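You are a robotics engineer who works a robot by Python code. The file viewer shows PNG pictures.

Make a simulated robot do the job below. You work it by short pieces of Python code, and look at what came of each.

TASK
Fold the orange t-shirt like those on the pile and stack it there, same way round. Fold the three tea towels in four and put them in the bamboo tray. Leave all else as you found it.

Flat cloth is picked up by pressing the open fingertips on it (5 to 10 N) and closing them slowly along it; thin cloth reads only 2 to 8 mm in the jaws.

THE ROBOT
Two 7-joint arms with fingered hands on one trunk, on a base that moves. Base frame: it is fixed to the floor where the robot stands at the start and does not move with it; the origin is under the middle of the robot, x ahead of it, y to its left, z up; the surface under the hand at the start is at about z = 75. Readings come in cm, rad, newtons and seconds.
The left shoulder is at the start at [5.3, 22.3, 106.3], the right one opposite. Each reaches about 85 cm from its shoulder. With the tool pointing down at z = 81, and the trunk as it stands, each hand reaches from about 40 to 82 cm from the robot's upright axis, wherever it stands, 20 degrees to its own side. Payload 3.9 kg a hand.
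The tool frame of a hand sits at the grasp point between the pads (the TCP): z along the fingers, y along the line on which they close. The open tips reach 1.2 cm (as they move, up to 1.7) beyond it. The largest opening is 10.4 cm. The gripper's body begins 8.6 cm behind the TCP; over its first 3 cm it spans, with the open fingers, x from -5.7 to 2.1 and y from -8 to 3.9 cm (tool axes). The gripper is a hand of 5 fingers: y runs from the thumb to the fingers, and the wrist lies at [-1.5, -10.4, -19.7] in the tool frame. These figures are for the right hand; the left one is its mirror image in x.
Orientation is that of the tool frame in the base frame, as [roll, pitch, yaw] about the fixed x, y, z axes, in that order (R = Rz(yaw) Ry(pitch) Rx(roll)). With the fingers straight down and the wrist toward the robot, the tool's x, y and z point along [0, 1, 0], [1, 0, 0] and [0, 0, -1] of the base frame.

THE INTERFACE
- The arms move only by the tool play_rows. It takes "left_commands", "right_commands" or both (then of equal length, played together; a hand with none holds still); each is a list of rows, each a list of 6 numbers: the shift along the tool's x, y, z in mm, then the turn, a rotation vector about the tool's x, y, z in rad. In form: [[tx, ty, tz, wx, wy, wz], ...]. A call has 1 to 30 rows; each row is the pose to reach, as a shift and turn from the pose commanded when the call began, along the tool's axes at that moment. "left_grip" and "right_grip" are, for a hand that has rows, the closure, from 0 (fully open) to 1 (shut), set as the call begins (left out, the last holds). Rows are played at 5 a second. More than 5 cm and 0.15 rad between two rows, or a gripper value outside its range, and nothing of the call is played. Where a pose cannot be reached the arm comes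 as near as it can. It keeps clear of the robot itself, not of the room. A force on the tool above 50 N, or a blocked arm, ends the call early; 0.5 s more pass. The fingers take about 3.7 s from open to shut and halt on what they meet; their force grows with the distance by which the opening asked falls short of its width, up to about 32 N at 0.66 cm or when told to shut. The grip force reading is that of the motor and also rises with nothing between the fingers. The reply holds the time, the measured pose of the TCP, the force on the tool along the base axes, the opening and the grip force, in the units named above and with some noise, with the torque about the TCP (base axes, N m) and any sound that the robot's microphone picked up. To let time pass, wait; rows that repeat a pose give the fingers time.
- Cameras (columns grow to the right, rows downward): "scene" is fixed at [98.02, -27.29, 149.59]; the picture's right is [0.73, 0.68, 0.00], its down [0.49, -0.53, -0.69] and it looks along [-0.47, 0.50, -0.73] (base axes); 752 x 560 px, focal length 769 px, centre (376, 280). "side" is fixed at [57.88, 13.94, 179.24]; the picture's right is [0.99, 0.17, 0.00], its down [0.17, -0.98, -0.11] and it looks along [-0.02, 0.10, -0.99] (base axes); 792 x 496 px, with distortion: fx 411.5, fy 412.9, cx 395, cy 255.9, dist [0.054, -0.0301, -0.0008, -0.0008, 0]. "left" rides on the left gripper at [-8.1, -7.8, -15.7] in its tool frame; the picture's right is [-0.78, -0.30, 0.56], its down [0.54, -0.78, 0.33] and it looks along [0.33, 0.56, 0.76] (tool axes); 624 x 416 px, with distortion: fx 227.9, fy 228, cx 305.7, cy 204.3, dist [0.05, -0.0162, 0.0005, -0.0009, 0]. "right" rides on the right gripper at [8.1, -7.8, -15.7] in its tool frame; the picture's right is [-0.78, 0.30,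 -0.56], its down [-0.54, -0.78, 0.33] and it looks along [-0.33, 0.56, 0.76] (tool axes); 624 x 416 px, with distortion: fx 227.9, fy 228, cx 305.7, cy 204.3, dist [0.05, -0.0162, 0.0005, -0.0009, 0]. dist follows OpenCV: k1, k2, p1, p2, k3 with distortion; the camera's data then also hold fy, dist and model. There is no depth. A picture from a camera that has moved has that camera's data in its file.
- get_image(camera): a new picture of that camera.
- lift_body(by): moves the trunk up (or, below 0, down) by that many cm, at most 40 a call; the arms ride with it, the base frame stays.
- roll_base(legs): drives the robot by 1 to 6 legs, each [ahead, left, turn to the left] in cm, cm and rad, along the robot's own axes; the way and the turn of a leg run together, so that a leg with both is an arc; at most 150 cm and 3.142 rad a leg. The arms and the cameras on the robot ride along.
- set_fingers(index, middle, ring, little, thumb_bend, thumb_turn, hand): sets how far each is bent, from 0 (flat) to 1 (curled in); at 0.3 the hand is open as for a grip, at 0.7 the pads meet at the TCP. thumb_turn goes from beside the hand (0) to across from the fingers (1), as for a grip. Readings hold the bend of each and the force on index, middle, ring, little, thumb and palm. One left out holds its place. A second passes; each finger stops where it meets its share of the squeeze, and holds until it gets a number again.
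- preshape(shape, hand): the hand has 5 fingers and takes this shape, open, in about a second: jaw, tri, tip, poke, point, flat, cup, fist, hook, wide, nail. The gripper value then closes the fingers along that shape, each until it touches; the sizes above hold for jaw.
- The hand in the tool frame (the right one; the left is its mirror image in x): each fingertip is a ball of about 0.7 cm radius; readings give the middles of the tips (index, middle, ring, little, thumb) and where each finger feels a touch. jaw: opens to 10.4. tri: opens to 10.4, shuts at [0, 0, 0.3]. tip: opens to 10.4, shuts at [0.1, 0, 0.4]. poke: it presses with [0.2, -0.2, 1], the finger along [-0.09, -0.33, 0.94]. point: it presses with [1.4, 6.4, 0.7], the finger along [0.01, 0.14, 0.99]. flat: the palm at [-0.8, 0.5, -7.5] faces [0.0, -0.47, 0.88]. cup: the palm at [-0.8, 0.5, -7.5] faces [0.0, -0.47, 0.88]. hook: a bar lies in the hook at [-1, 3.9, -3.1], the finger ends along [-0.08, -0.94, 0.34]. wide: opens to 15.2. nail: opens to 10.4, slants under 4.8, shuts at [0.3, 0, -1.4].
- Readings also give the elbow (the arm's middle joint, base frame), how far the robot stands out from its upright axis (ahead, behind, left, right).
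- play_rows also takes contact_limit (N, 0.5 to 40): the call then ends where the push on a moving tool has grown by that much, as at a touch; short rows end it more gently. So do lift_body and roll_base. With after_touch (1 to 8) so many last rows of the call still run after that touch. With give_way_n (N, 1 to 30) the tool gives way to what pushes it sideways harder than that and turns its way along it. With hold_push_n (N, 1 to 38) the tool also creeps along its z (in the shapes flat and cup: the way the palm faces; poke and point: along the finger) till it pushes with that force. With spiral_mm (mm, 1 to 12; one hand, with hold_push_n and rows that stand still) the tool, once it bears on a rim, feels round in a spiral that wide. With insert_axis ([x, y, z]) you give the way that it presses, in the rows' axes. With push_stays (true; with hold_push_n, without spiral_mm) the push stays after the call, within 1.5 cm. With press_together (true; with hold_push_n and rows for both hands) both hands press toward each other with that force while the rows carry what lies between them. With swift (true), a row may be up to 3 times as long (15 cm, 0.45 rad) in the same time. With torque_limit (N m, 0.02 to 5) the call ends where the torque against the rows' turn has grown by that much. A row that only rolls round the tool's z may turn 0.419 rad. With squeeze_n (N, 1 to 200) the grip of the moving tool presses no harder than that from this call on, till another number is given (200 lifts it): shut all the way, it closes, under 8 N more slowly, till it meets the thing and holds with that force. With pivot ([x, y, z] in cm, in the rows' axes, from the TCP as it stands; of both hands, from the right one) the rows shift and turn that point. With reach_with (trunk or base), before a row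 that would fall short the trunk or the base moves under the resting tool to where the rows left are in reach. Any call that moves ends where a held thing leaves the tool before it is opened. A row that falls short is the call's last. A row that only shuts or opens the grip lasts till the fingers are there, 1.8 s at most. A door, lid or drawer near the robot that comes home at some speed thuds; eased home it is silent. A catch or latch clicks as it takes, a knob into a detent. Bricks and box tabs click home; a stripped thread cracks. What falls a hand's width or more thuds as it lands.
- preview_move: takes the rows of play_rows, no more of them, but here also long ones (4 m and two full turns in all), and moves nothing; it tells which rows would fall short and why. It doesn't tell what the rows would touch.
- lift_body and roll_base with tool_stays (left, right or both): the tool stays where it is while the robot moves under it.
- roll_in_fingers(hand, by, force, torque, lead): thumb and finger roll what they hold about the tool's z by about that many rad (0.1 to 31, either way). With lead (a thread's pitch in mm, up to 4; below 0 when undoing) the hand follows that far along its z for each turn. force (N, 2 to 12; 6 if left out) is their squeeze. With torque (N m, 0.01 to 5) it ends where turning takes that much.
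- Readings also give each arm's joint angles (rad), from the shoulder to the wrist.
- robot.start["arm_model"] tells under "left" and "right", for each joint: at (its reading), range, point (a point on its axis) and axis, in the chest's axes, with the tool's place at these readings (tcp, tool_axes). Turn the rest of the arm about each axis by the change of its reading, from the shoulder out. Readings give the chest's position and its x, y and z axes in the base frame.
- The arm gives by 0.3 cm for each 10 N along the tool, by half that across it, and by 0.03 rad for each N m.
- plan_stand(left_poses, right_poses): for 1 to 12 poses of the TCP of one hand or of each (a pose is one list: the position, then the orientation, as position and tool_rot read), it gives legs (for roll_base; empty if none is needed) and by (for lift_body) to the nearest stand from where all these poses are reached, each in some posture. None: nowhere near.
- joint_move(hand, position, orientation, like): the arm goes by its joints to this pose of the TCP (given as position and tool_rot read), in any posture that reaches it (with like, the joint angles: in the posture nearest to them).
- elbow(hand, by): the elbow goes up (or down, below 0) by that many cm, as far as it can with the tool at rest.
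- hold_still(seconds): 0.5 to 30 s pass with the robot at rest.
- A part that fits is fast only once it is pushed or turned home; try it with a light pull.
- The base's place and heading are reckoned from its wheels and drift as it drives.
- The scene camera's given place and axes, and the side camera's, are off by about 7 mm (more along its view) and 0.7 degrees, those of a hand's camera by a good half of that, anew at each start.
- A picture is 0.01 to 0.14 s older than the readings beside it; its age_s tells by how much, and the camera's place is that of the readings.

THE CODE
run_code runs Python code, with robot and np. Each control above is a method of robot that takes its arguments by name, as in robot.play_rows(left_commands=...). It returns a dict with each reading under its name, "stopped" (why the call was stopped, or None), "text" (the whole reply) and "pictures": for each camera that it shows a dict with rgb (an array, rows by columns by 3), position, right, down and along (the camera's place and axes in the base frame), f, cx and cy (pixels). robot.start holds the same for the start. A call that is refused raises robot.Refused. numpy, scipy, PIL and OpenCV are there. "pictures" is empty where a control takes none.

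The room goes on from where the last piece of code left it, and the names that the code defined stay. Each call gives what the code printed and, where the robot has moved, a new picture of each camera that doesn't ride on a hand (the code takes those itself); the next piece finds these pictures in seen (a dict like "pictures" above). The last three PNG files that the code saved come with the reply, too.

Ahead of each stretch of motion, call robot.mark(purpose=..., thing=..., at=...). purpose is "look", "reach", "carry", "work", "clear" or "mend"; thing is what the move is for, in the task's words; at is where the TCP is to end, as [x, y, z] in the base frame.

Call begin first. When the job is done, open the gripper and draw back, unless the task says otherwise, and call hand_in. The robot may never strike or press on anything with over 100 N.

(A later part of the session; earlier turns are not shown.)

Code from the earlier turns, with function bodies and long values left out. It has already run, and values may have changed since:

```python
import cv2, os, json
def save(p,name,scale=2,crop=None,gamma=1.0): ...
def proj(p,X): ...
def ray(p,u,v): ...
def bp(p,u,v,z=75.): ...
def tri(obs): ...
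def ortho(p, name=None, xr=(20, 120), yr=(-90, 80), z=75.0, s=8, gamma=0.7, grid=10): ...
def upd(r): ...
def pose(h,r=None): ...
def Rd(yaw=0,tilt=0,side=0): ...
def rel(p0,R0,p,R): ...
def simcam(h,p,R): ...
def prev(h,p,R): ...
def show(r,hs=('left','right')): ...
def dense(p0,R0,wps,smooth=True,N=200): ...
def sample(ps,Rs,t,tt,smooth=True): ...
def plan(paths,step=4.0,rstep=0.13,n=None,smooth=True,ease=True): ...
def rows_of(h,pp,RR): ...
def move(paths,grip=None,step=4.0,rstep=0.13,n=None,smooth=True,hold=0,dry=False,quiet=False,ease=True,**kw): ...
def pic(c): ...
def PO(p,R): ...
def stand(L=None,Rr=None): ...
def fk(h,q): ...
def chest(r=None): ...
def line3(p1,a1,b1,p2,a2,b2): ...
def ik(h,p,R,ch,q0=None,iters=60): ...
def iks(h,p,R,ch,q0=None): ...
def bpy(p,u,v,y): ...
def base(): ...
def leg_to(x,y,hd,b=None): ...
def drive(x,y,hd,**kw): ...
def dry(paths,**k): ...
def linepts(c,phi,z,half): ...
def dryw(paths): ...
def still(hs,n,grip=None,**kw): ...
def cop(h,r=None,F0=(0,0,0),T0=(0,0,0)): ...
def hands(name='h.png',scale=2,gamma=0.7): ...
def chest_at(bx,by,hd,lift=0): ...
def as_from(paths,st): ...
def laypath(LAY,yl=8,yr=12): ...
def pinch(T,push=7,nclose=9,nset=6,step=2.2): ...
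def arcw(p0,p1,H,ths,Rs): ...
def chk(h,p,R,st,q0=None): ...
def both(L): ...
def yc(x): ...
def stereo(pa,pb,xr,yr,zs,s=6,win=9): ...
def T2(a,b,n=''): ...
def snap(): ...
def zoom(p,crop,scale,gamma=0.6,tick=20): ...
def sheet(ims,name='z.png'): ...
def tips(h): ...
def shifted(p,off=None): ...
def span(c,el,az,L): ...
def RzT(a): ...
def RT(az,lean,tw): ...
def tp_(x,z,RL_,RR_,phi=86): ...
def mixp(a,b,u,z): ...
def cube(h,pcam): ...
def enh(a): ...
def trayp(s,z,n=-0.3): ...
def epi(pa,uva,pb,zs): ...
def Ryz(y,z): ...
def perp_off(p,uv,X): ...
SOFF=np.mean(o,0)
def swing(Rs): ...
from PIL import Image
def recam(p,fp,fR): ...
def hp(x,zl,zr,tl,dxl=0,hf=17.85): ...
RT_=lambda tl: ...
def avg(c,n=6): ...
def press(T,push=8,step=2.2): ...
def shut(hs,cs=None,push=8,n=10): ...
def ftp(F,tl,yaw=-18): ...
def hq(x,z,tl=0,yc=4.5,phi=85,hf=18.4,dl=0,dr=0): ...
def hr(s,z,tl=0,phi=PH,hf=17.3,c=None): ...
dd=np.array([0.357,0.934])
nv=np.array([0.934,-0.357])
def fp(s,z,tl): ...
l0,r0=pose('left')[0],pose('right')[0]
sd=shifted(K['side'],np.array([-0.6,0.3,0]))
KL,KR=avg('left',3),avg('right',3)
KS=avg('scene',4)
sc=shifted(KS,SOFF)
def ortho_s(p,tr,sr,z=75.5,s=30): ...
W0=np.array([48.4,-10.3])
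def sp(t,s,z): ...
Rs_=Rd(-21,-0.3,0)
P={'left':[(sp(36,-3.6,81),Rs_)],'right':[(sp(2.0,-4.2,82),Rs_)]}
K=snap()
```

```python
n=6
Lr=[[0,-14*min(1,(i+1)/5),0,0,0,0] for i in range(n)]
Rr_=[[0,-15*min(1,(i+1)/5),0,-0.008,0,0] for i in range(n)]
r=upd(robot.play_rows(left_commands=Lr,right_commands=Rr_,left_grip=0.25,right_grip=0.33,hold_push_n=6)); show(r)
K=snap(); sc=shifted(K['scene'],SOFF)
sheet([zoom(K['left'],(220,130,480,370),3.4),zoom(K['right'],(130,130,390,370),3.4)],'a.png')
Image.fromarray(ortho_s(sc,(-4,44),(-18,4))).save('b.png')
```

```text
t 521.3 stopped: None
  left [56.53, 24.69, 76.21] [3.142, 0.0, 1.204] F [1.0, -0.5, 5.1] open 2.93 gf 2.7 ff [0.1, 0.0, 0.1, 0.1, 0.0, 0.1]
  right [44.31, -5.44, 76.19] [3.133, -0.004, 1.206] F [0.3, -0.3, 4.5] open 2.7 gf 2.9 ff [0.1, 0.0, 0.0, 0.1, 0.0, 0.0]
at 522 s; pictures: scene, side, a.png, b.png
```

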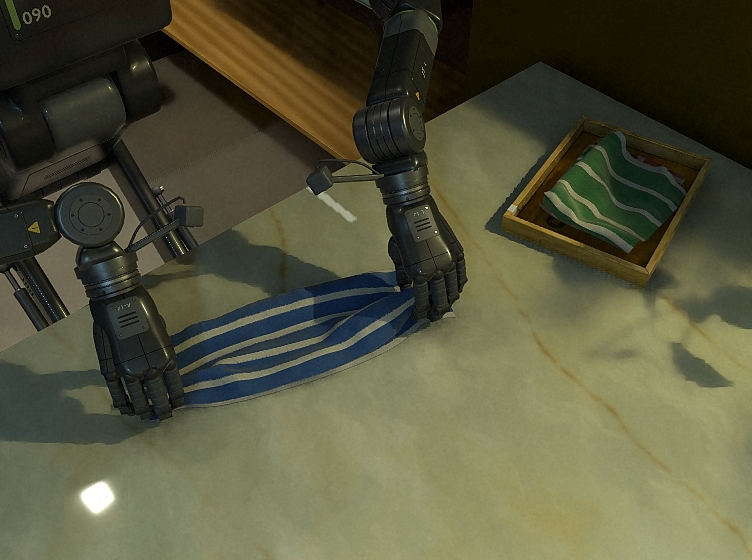

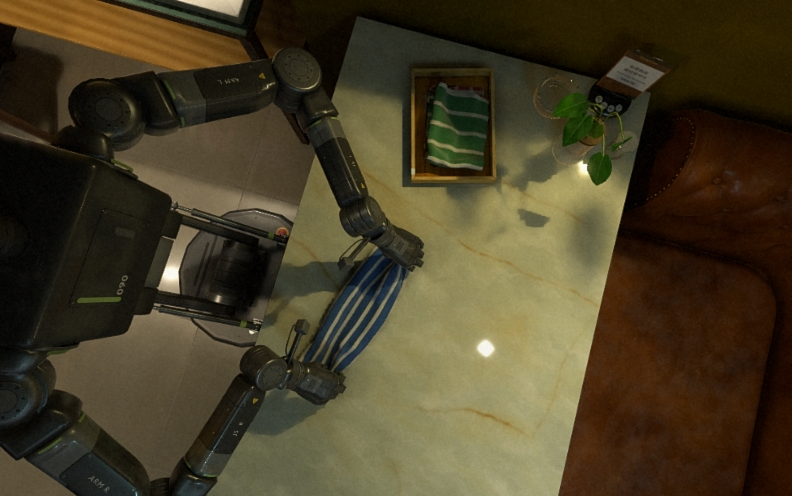

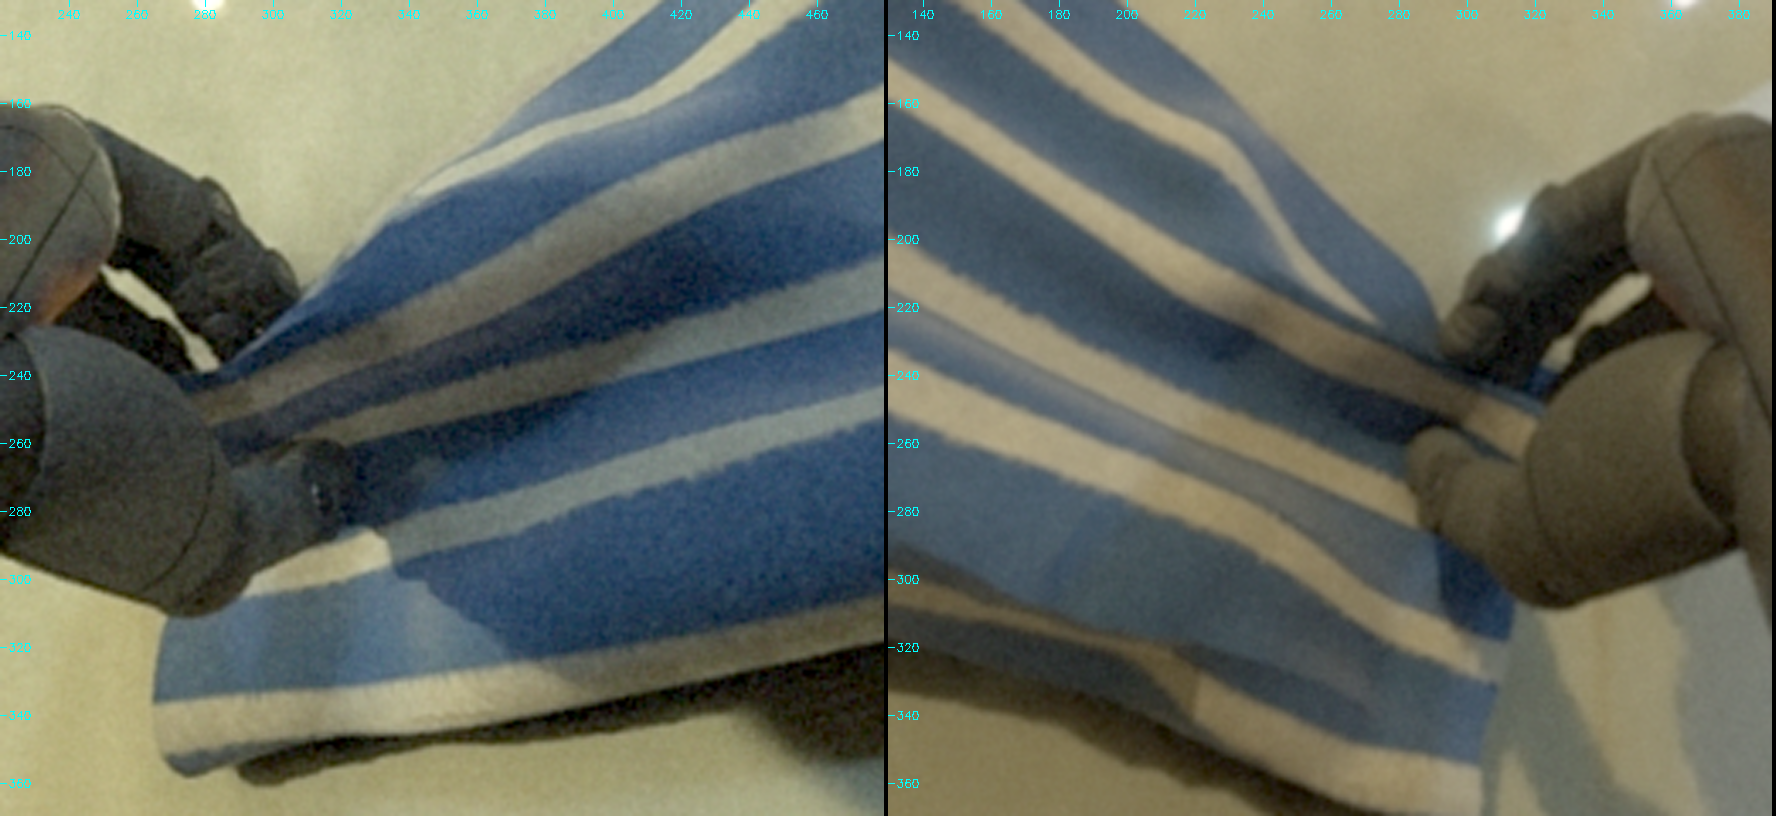

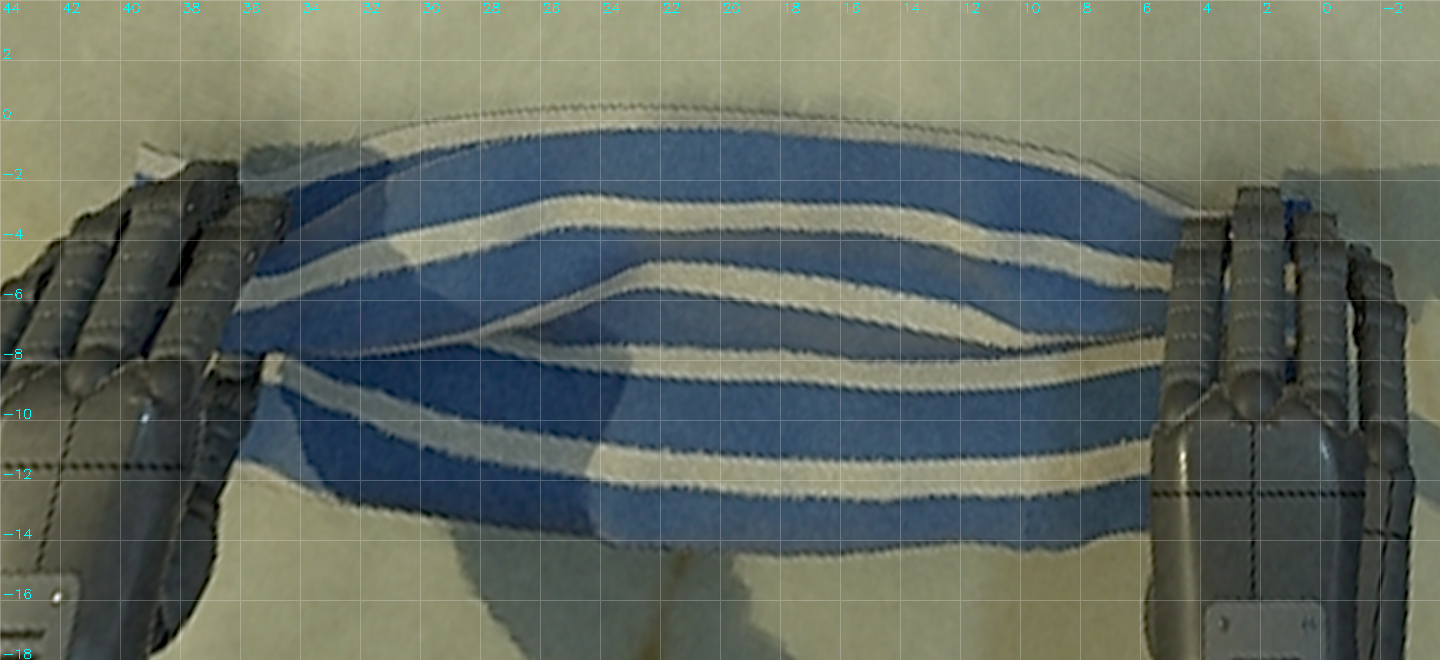

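```python
print(r['text'])
```

```text
time: 521.3
left_position: [56.53, 24.69, 76.21]
left_tool_rot: [3.142, 0.0, 1.204]
left_ft_force: [1.0, -0.5, 5.1]
left_ft_torque: [0.03, 0.02, -0.01]
left_opening: 2.93
left_finger_force: 2.7
left_shape: jaw
left_bend: [0.63, 0.59, 0.6, 0.6, 0.61, 1.0]
left_finger forces: [0.1, 0.0, 0.1, 0.1, 0.0, 0.1]
left_fingertips: [[-0.57, 1.69, 0.3], [1.05, 2.23, 0.33], [2.83, 1.96, -0.02], [4.28, 2.2, -1.15], [-0.03, -1.46, 0.19]]
left_joint angles: [1.037, 0.735, -1.292, 1.674, 0.684, -0.974, 0.777]
left_elbow: [29.3, 53.9, 99.8]
right_position: [44.31, -5.44, 76.19]
right_tool_rot: [3.133, -0.004, 1.206]
right_ft_force: [0.3, -0.3, 4.5]
right_ft_torque: [-0.03, -0.15, 0.03]
right_opening: 2.7
right_finger_force: 2.9
right_shape: jaw
right_bend: [0.64, 0.61, 0.62, 0.61, 0.62, 1.0]
right_finger forces: [0.1, 0.0, 0.0, 0.1, 0.0, 0.0]
right_fingertips: [[0.64, 1.54, 0.22], [-1.18, 2.05, 0.32], [-2.79, 1.79, 0.11], [-4.29, 1.99, -1.24], [0.04, -1.09, 0.03]]
right_joint angles: [1.052, 0.71, -1.494, 2.021, 0.382, -1.513, 1.639]
right_elbow: [21.9, -30.8, 99.5]
left joints allow a turn about the tool's z of: [2.269, -2.793]
right joints allow a turn about the tool's z of: [1.571, -1.222]
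trunk travel left (down, up): [-25.5, 13.7]
robot x, y, heading: [1.09, 13.49, -0.086]
stands out: [60.0, 39.0, 50.0, 49.0]
chest position: [0.14, 13.57, 114.01]
chest axes: [[0.9935, -0.0912, -0.0685], [0.0914, 0.9958, -0.0001], [0.0683, -0.0062, 0.9976]]
at 522 s; pictures: none, as the robot has not moved
```

```python
r=still(['left','right'],7,hold_push_n=1.8)
print(r['left_fingertips'],r['right_fingertips'])
K=snap(); sc=shifted(K['scene'],SOFF)
sheet([zoom(K['left'],(220,130,480,370),3.4),zoom(K['right'],(130,130,390,370),3.4)],'a.png')
Image.fromarray(ortho_s(sc,(-4,44),(-18,4))).save('b.png')
```

```text
t 523.3 stopped: None
  left [56.42, 24.71, 76.33] [-3.135, 0.0, 1.204] F [0.6, -0.3, 1.2] open 2.36 gf 0.8 ff [0.0, 0.1, 0.0, 0.1, 0.0, 0.1]
  right [44.19, -5.44, 76.35] [3.136, -0.002, 1.206] F [0.3, -0.5, 2.1] open 2.3 gf 0.3 ff [0.0, 0.0, 0.1, 0.0, 0.0, 0.0]
[[-0.64, 1.82, 0.42], [1.04, 1.91, 0.41], [2.75, 1.44, -0.01], [4.25, 1.45, -1.12], [0.01, -1.85, 0.27]] [[0.51, 1.84, 0.4], [-1.05, 1.9, 0.39], [-2.82, 1.38, 0.06], [-4.18, 1.55, -1.24], [-0.04, -1.87, 0.27]]
at 523 s; pictures: scene, side, a.png, b.png
```

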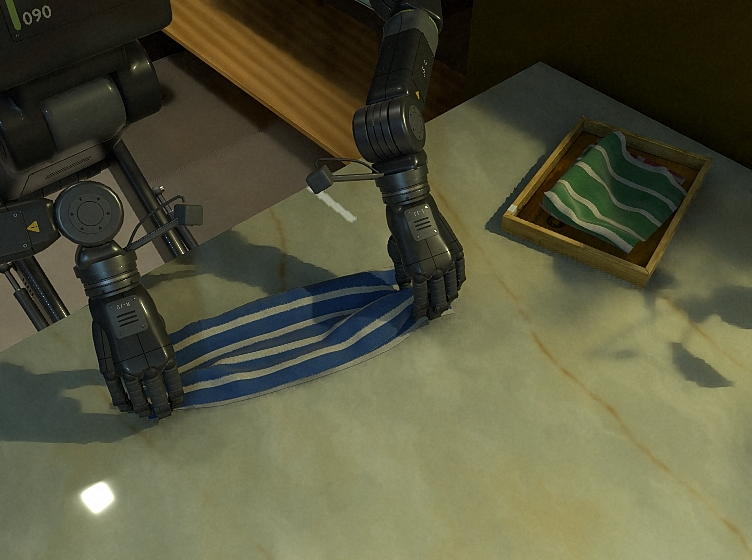

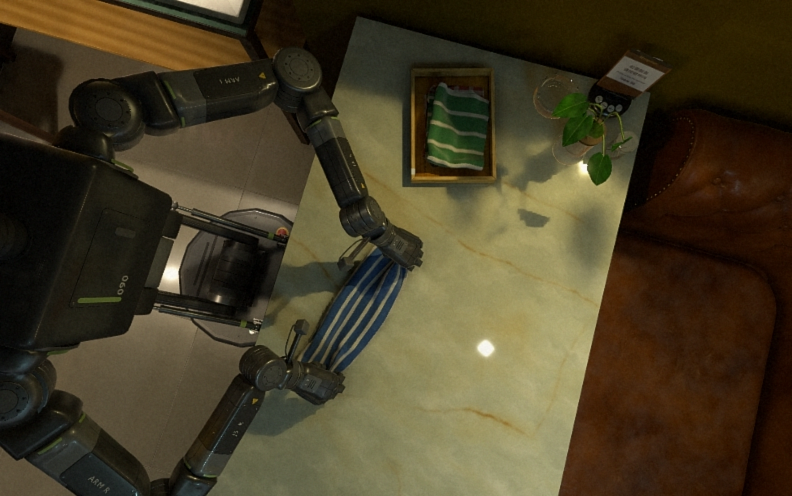

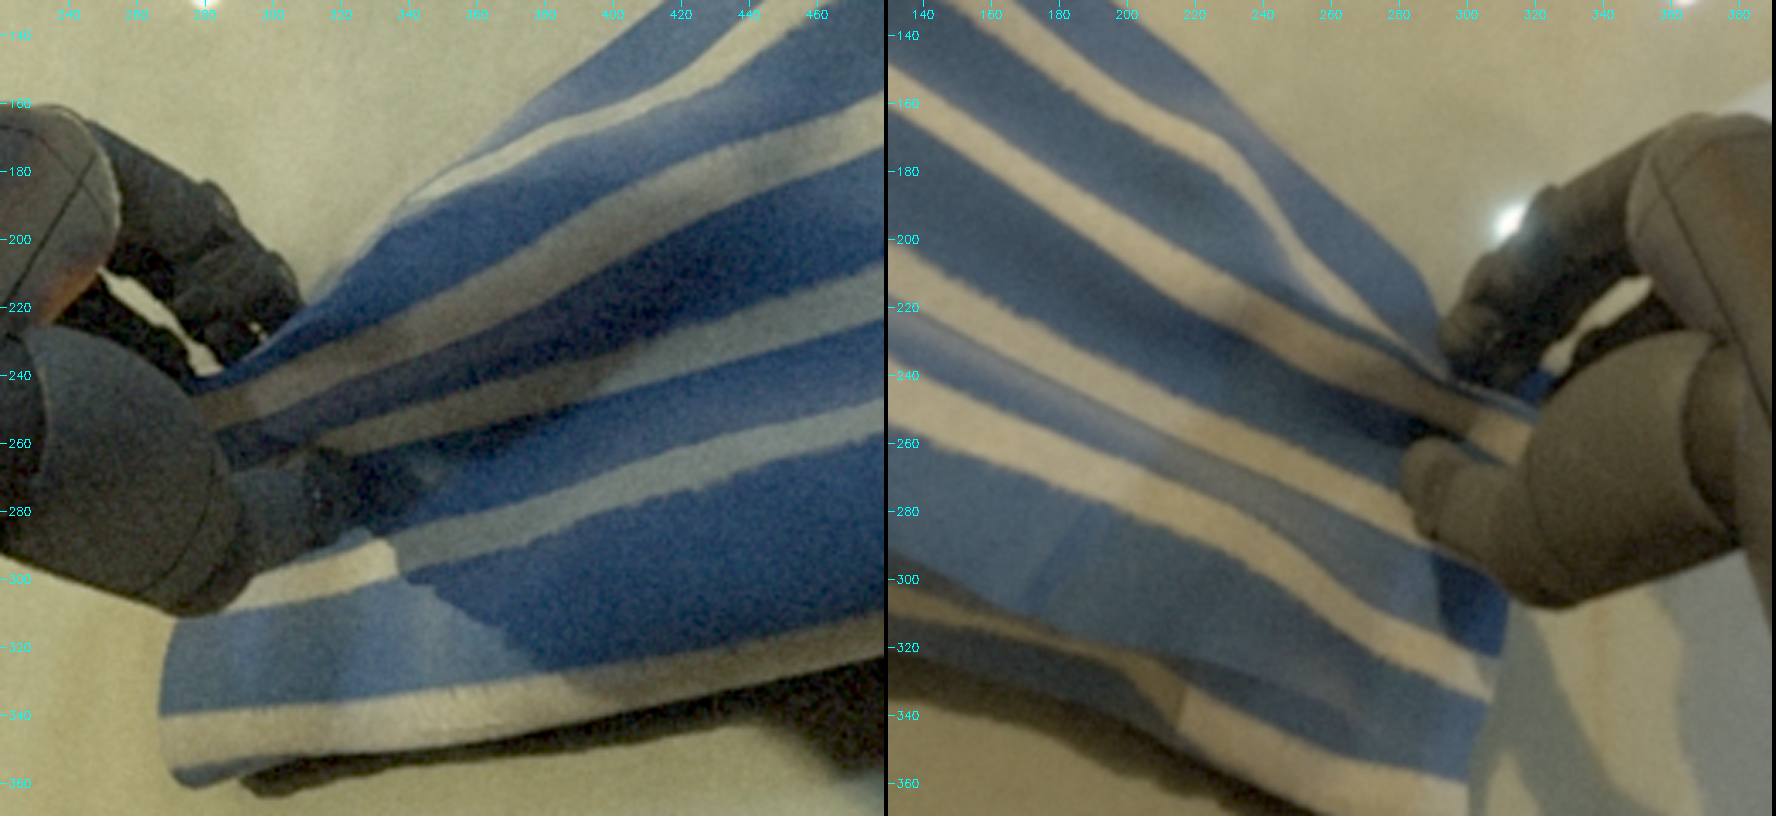

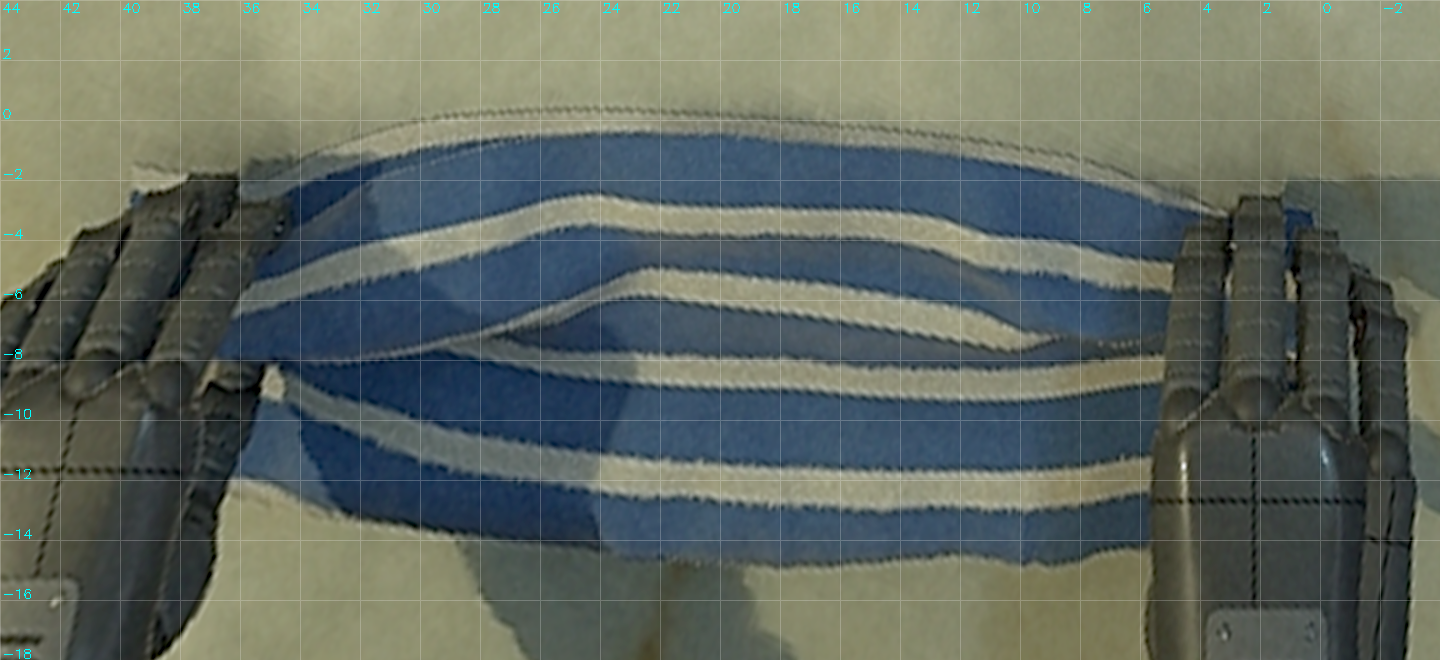

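```python
P={}
for h,ds in (('left',3.1),('right',2.7)):
    p,R=pose(h); F=p+R.apply([0,1.87,0.4]); n3=np.r_[nv,0]
    P[h]=[]
    for u,tl in ((0.12,-10),(0.45,-20),(1,-22)):
        Rn=Rd(-21,tl,0); P[h].append((F+u*ds*n3+[0,0,0.03]-Rn.apply([0,1.87,0.4]),Rn))
print(dry(P,step=0.9,rstep=0.08))
r=move(P,step=0.9,rstep=0.08,hold_push_n=2.5)
l0,r0=pose('left')[0],pose('right')[0]
robot.mark(purpose='clear',thing='blue tea towel',at=list((l0+[0,0,8]).round(1)))
move({'left':[(l0+[0.2,0,3.5],Rd(-21,-18,0)),(l0+[-3,-2,9],Rd(0,-6,0))],'right':[(r0+[0.2,0,3.5],Rd(-21,-18,0)),(r0+[0,-6,10],Rd(-12,-6,0))]},step=2.6)
K=snap(); sc=shifted(K['scene'],SOFF)
Image.fromarray(np.vstack([ortho_s(sc,(-4,44),(-18,4)),np.hstack([ortho_s(K['left'],(20,44),(-18,4)),ortho_s(K['right'],(-4,20),(-18,4))])])).save('a.png')
sheet([zoom(K['scene'],(60,230,500,470),4)],'c.png')
```

```text
[14] every row is in reach
t 526.7 stopped: None
  left [59.44, 23.48, 76.66] [-2.758, -0.002, 1.204] F [-1.2, -0.6, 5.0] open 2.26 gf 0.1 ff [0.1, 0.0, 0.0, 0.0, 0.0, 0.0]
  right [46.87, -6.5, 76.7] [-2.752, 0.003, 1.206] F [-1.4, 0.1, 5.1] open 2.26 gf 0.9 ff [0.0, 0.0, 0.0, 0.0, 0.0, 0.0]
t 529.0 stopped: None
  left [56.46, 21.49, 85.5] [-3.039, 0.002, 1.568] F [0.5, -0.6, 0.2] open 7.71 gf 0.1 ff [0.1, 0.1, 0.0, 0.1, 0.1, 0.0]
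  right [46.76, -12.49, 86.46] [-3.039, -0.003, 1.361] F [-0.1, -0.4, -0.5] open 6.76 gf 0.1 ff [0.0, 0.0, 0.0, 0.0, 0.1, 0.0]
at 529 s; pictures: scene, side, a.png, c.png
```

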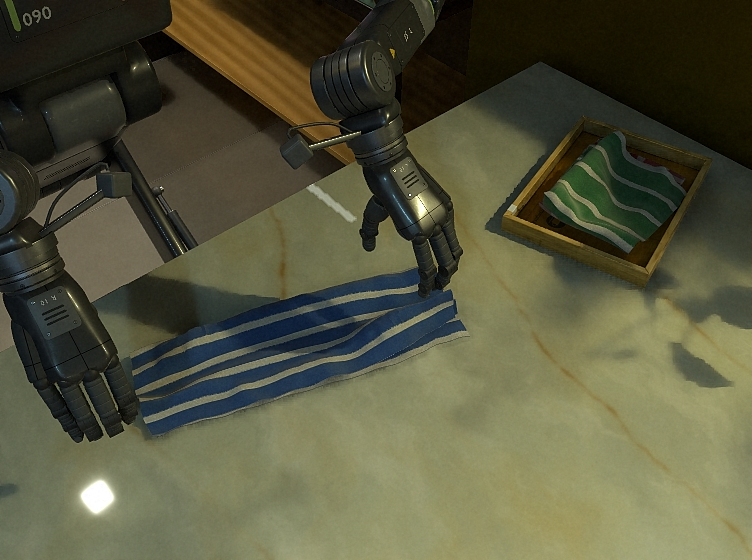

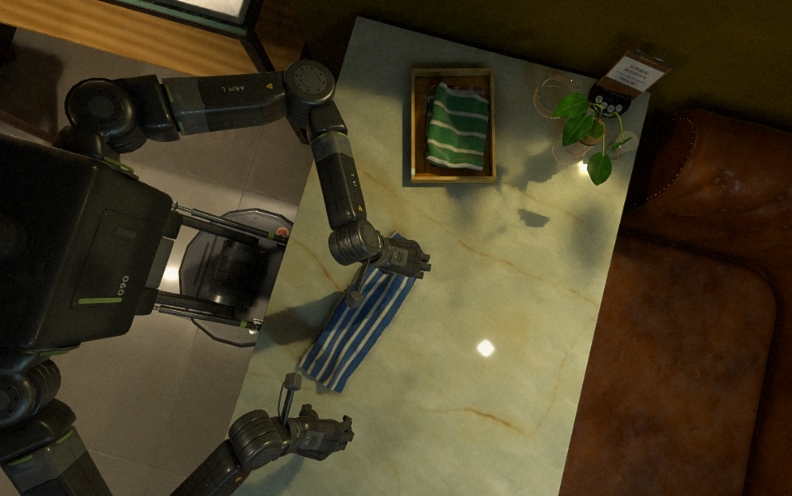

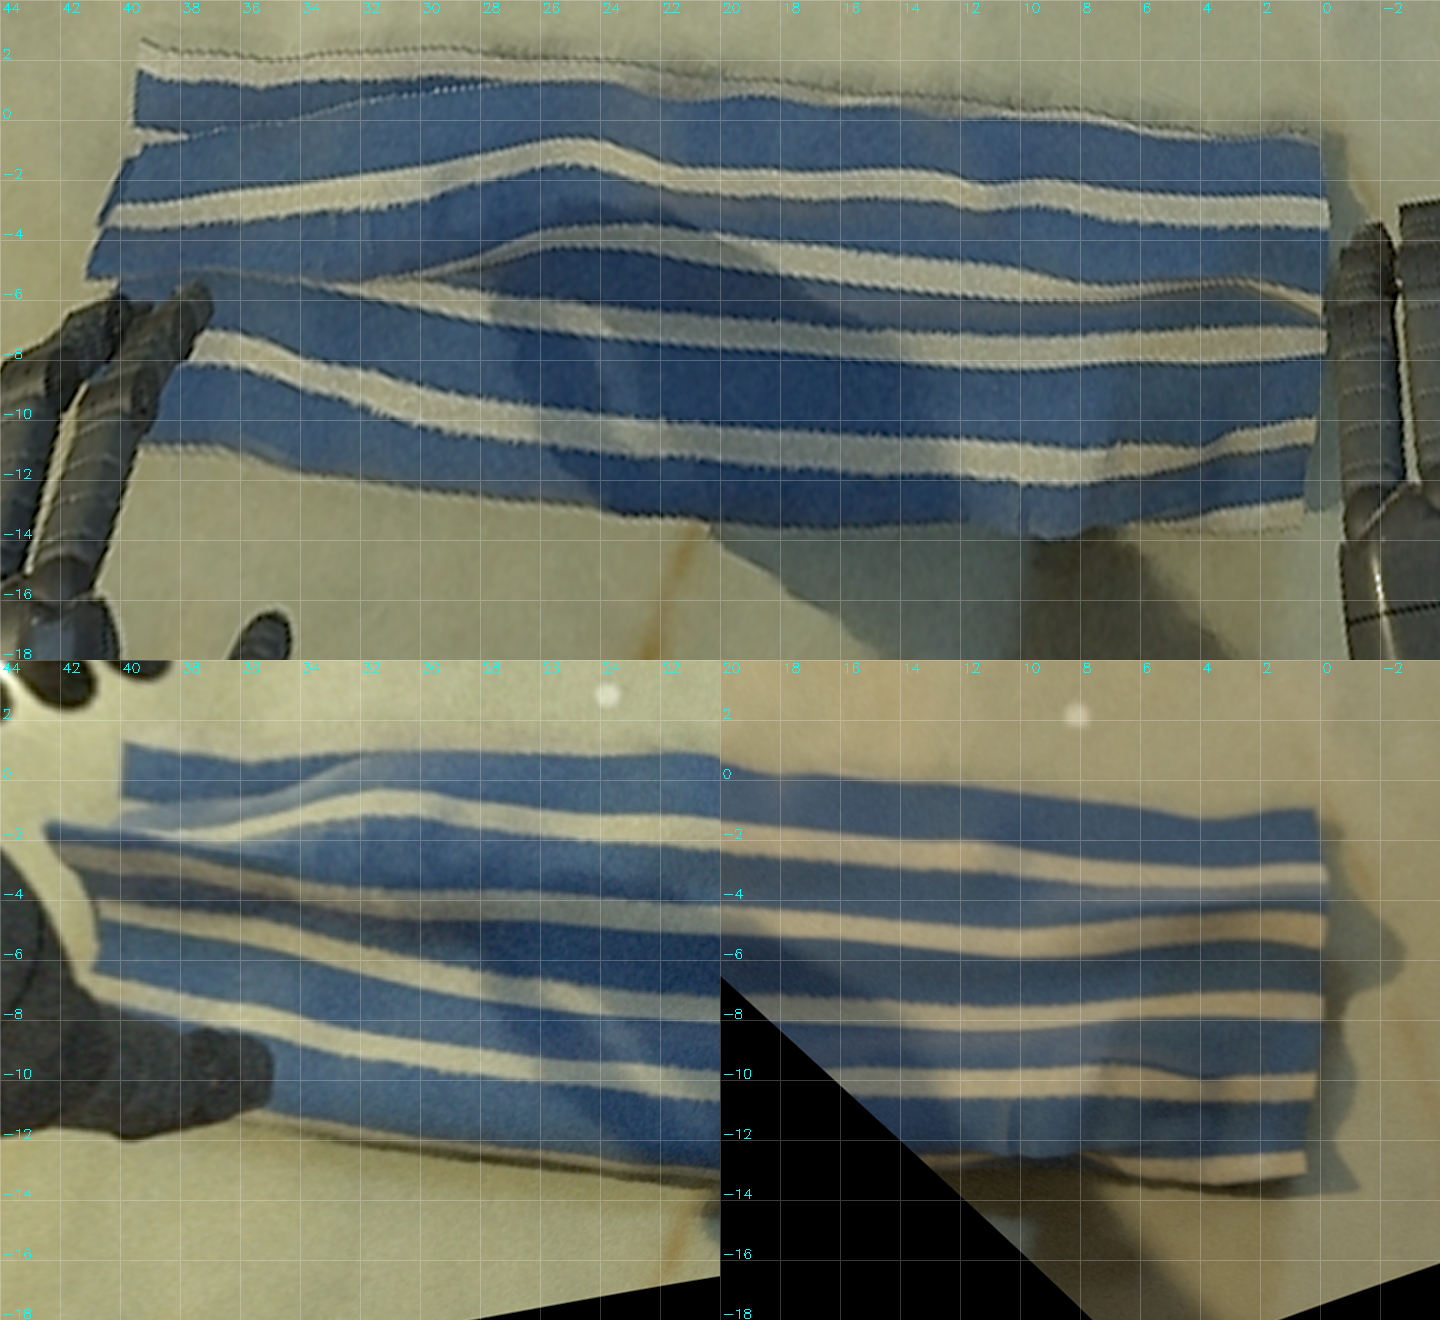

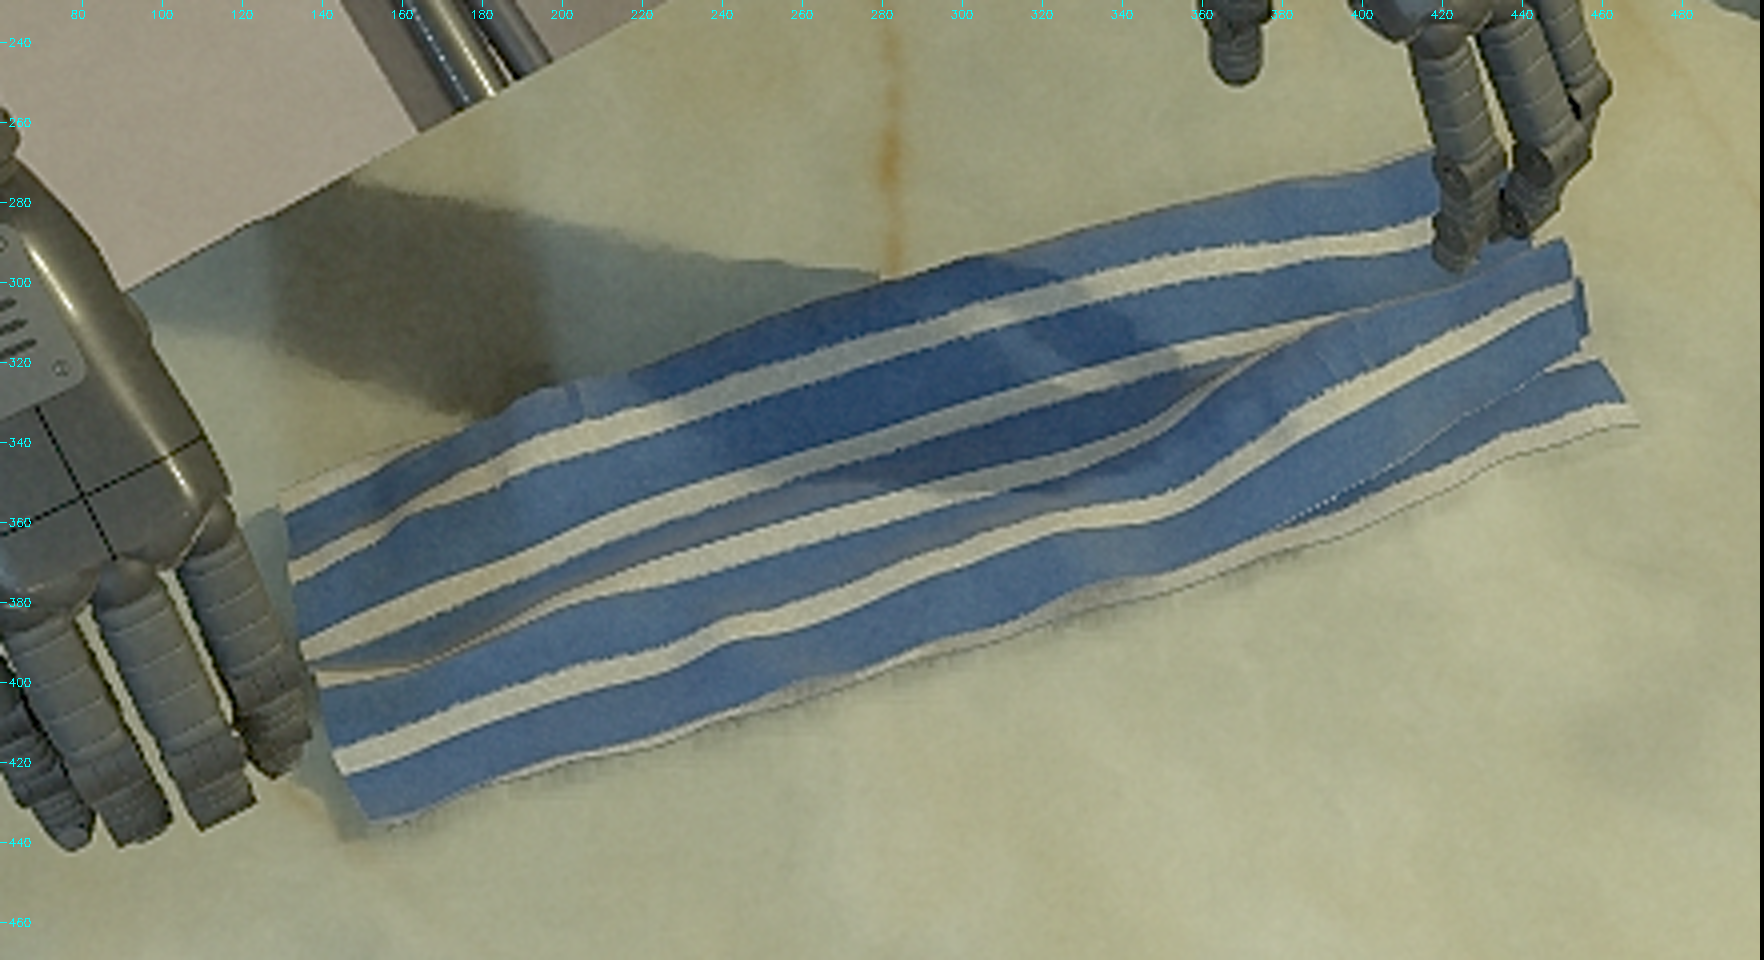

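```python
def ft2(t,s,z,tl,yaw=-24):
    R=Rd(yaw,tl,0); return (sp(t,s,z)-R.apply([0,3.25,0.4]),R)
P={'left':[ft2(36.6,-3.8,81,-16),ft2(36.6,-3.5,78.6,-20),ft2(36.6,-2.2,76.7,-21),ft2(36.6,-1.1,76.25,-21),ft2(36.6,-0.6,77.5,-20),ft2(35,-1.5,82,-12,-15)],
   'right':[(np.array([45,-25,95.]),Rd(-5,0,0))]}
d=dry(P,step=1.6); print(d)
if 'every' in d:
    robot.mark(purpose='work',thing='blue tea towel, smooth the ridge out',at=list(P['left'][3][0].round(1)))
    r=move(P,step=1.6,grip={'left':0.52})
    Rm_=Rd(65,0,0); pm=sp(20.2,-5.9,0)[:2]
    P={'left':[(np.array([53.5,16.5,85.5]),Rd(30,-3,0)),(np.r_[pm+[0.2,0.3],81],Rm_)]}
    d=dry({'left':P['left']+[(np.r_[pm,76.3],Rm_)]}); print(d,pm)
    if 'every' in d and not r['stopped']:
        robot.mark(purpose='reach',thing='blue tea towel, middle of the strip',at=[*pm.round(1),76.4])
        r=move(P,rstep=0.12)
    K=snap(); sc=shifted(K['scene'],SOFF)
    Image.fromarray(np.vstack([ortho_s(sc,(-4,44),(-18,6)),ortho_s(K['left'],(-4,44),(-18,6))])).save('a.png')
    sheet([zoom(K['scene'],(60,230,500,470),4)],'c.png')
```

```text
[23] every row is in reach
t 534.1 stopped: None
  left [56.57, 23.71, 83.02] [-2.927, -0.002, 1.314] F [0.4, -0.5, 0.2] open 5.02 gf 0.0 ff [0.0, 0.0, 0.0, 0.0, 0.1, 0.0]
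  right [44.94, -24.98, 94.97] [-3.136, 0.0, 1.475] F [-0.2, -0.3, -0.4] open 6.76 gf 0.1 ff [0.0, 0.0, 0.1, 0.1, 0.0, 0.0]
[15] every row is in reach [50.1008 10.6731]
t 537.7 stopped: None
  left [50.18, 11.03, 81.04] [3.136, 0.004, 2.7] F [0.2, -0.1, 0.6] open 5.02 gf 0.0 ff [0.1, 0.1, 0.0, 0.1, 0.1, 0.1]
at 538 s; pictures: scene, side, a.png, c.png
```

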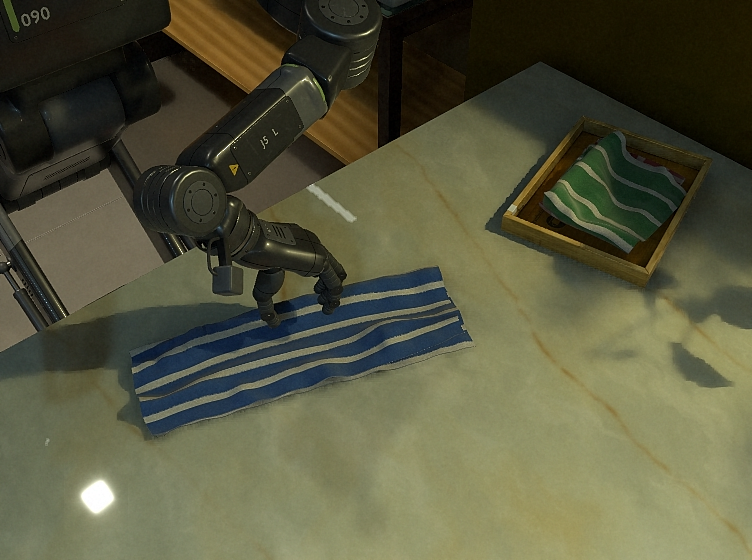

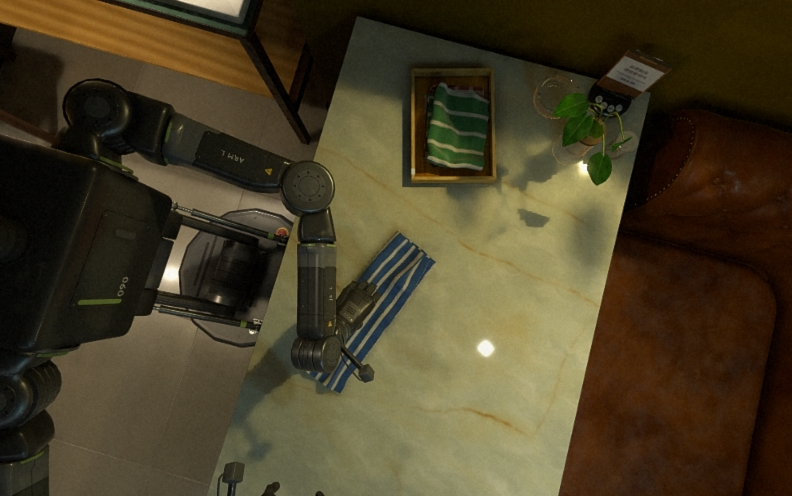

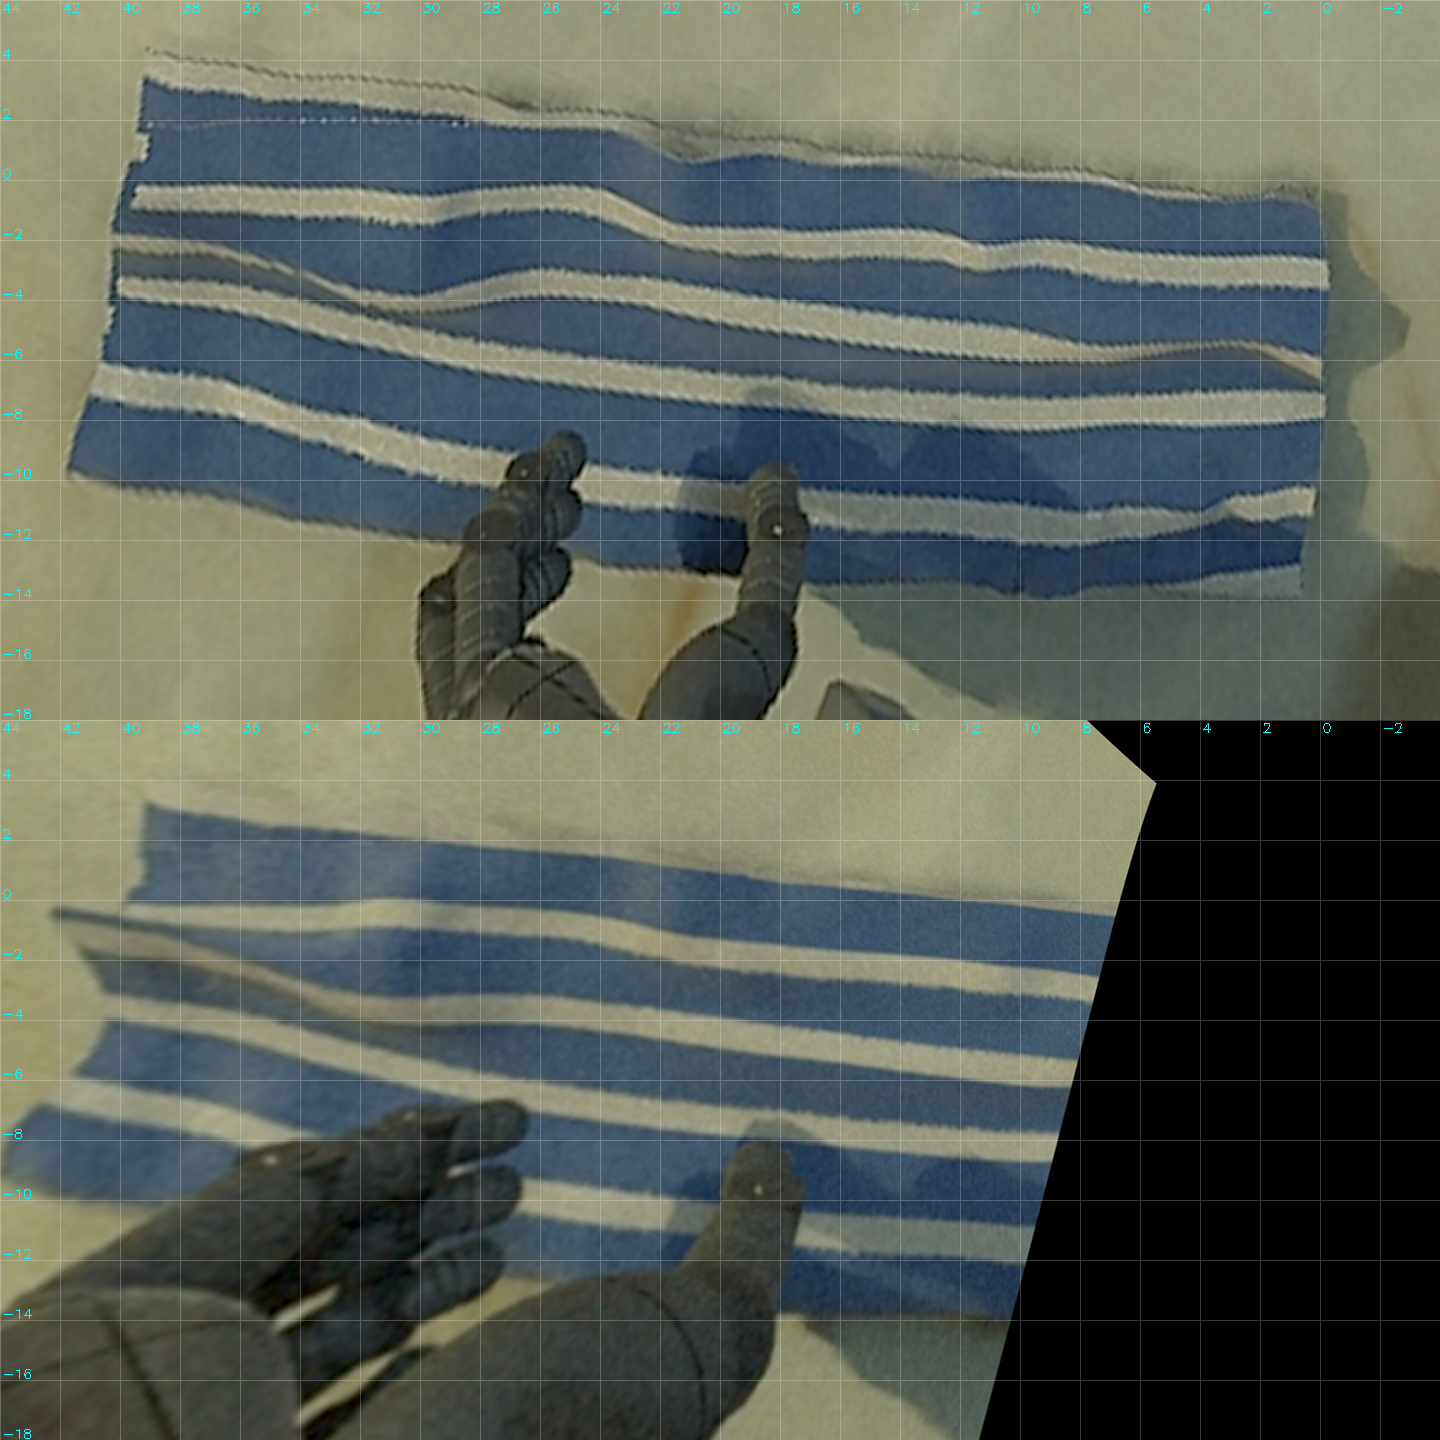

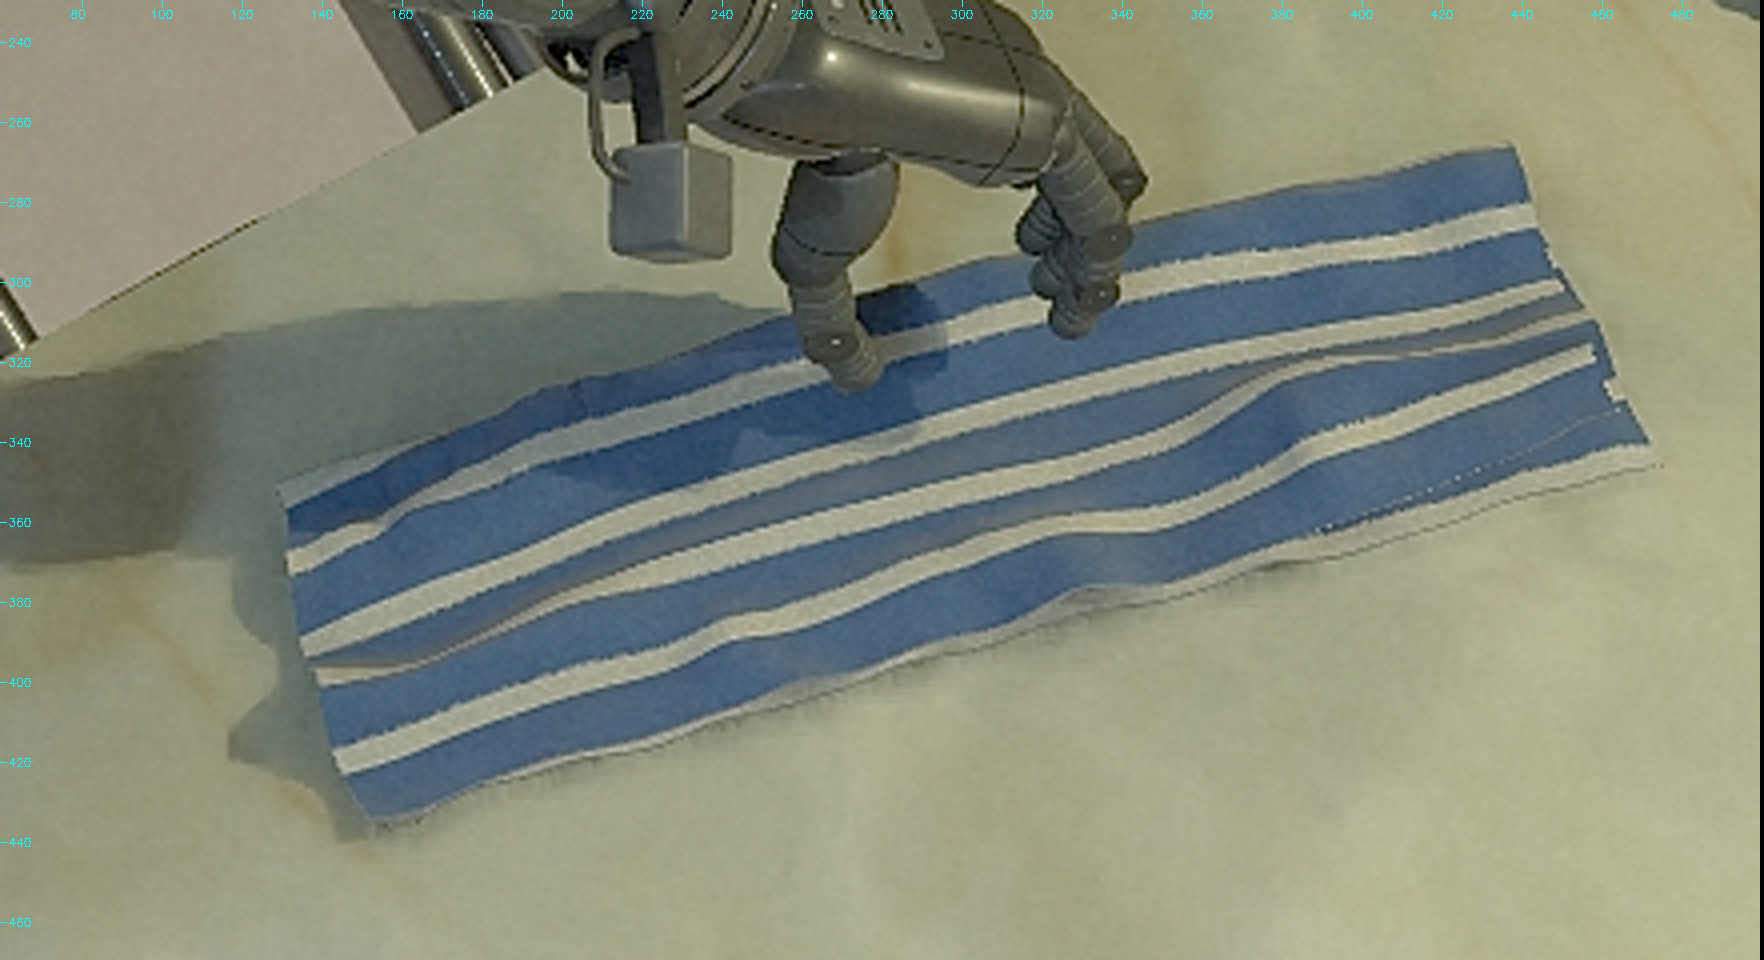

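```python
import inspect
print(pose('left'), pose('right'), base())
print(pm)
```

```text
(array([50.18, 11.03, 81.04]), Rotation.from_matrix(array([[-0.90406491,  0.42735297,  0.0060064 ],
                            [ 0.42737646,  0.90406756,  0.00334665],
                            [-0.00399999,  0.00559258, -0.99997636]]))) (array([ 44.95, -24.98,  95.04]), Rotation.from_matrix(array([[ 9.56498745e-02,  9.95399473e-01, -5.56698248e-03],
                            [ 9.95415040e-01, -9.56483787e-02,  5.34933826e-04],
                            [ 0.00000000e+00, -5.59262444e-03, -9.99984361e-01]]))) (array([ 1.08, 13.49]), -0.086)
[50.1008 10.6731]
at 538 s; pictures: none, as the robot has not moved
```

```python
K=snap()
save(K['side']['rgb'],'a.png'); save(K['scene']['rgb'],'b.png'); save(K['left']['rgb'],'c.png')
```

```text
at 538 s; pictures: a.png, b.png, c.png
```

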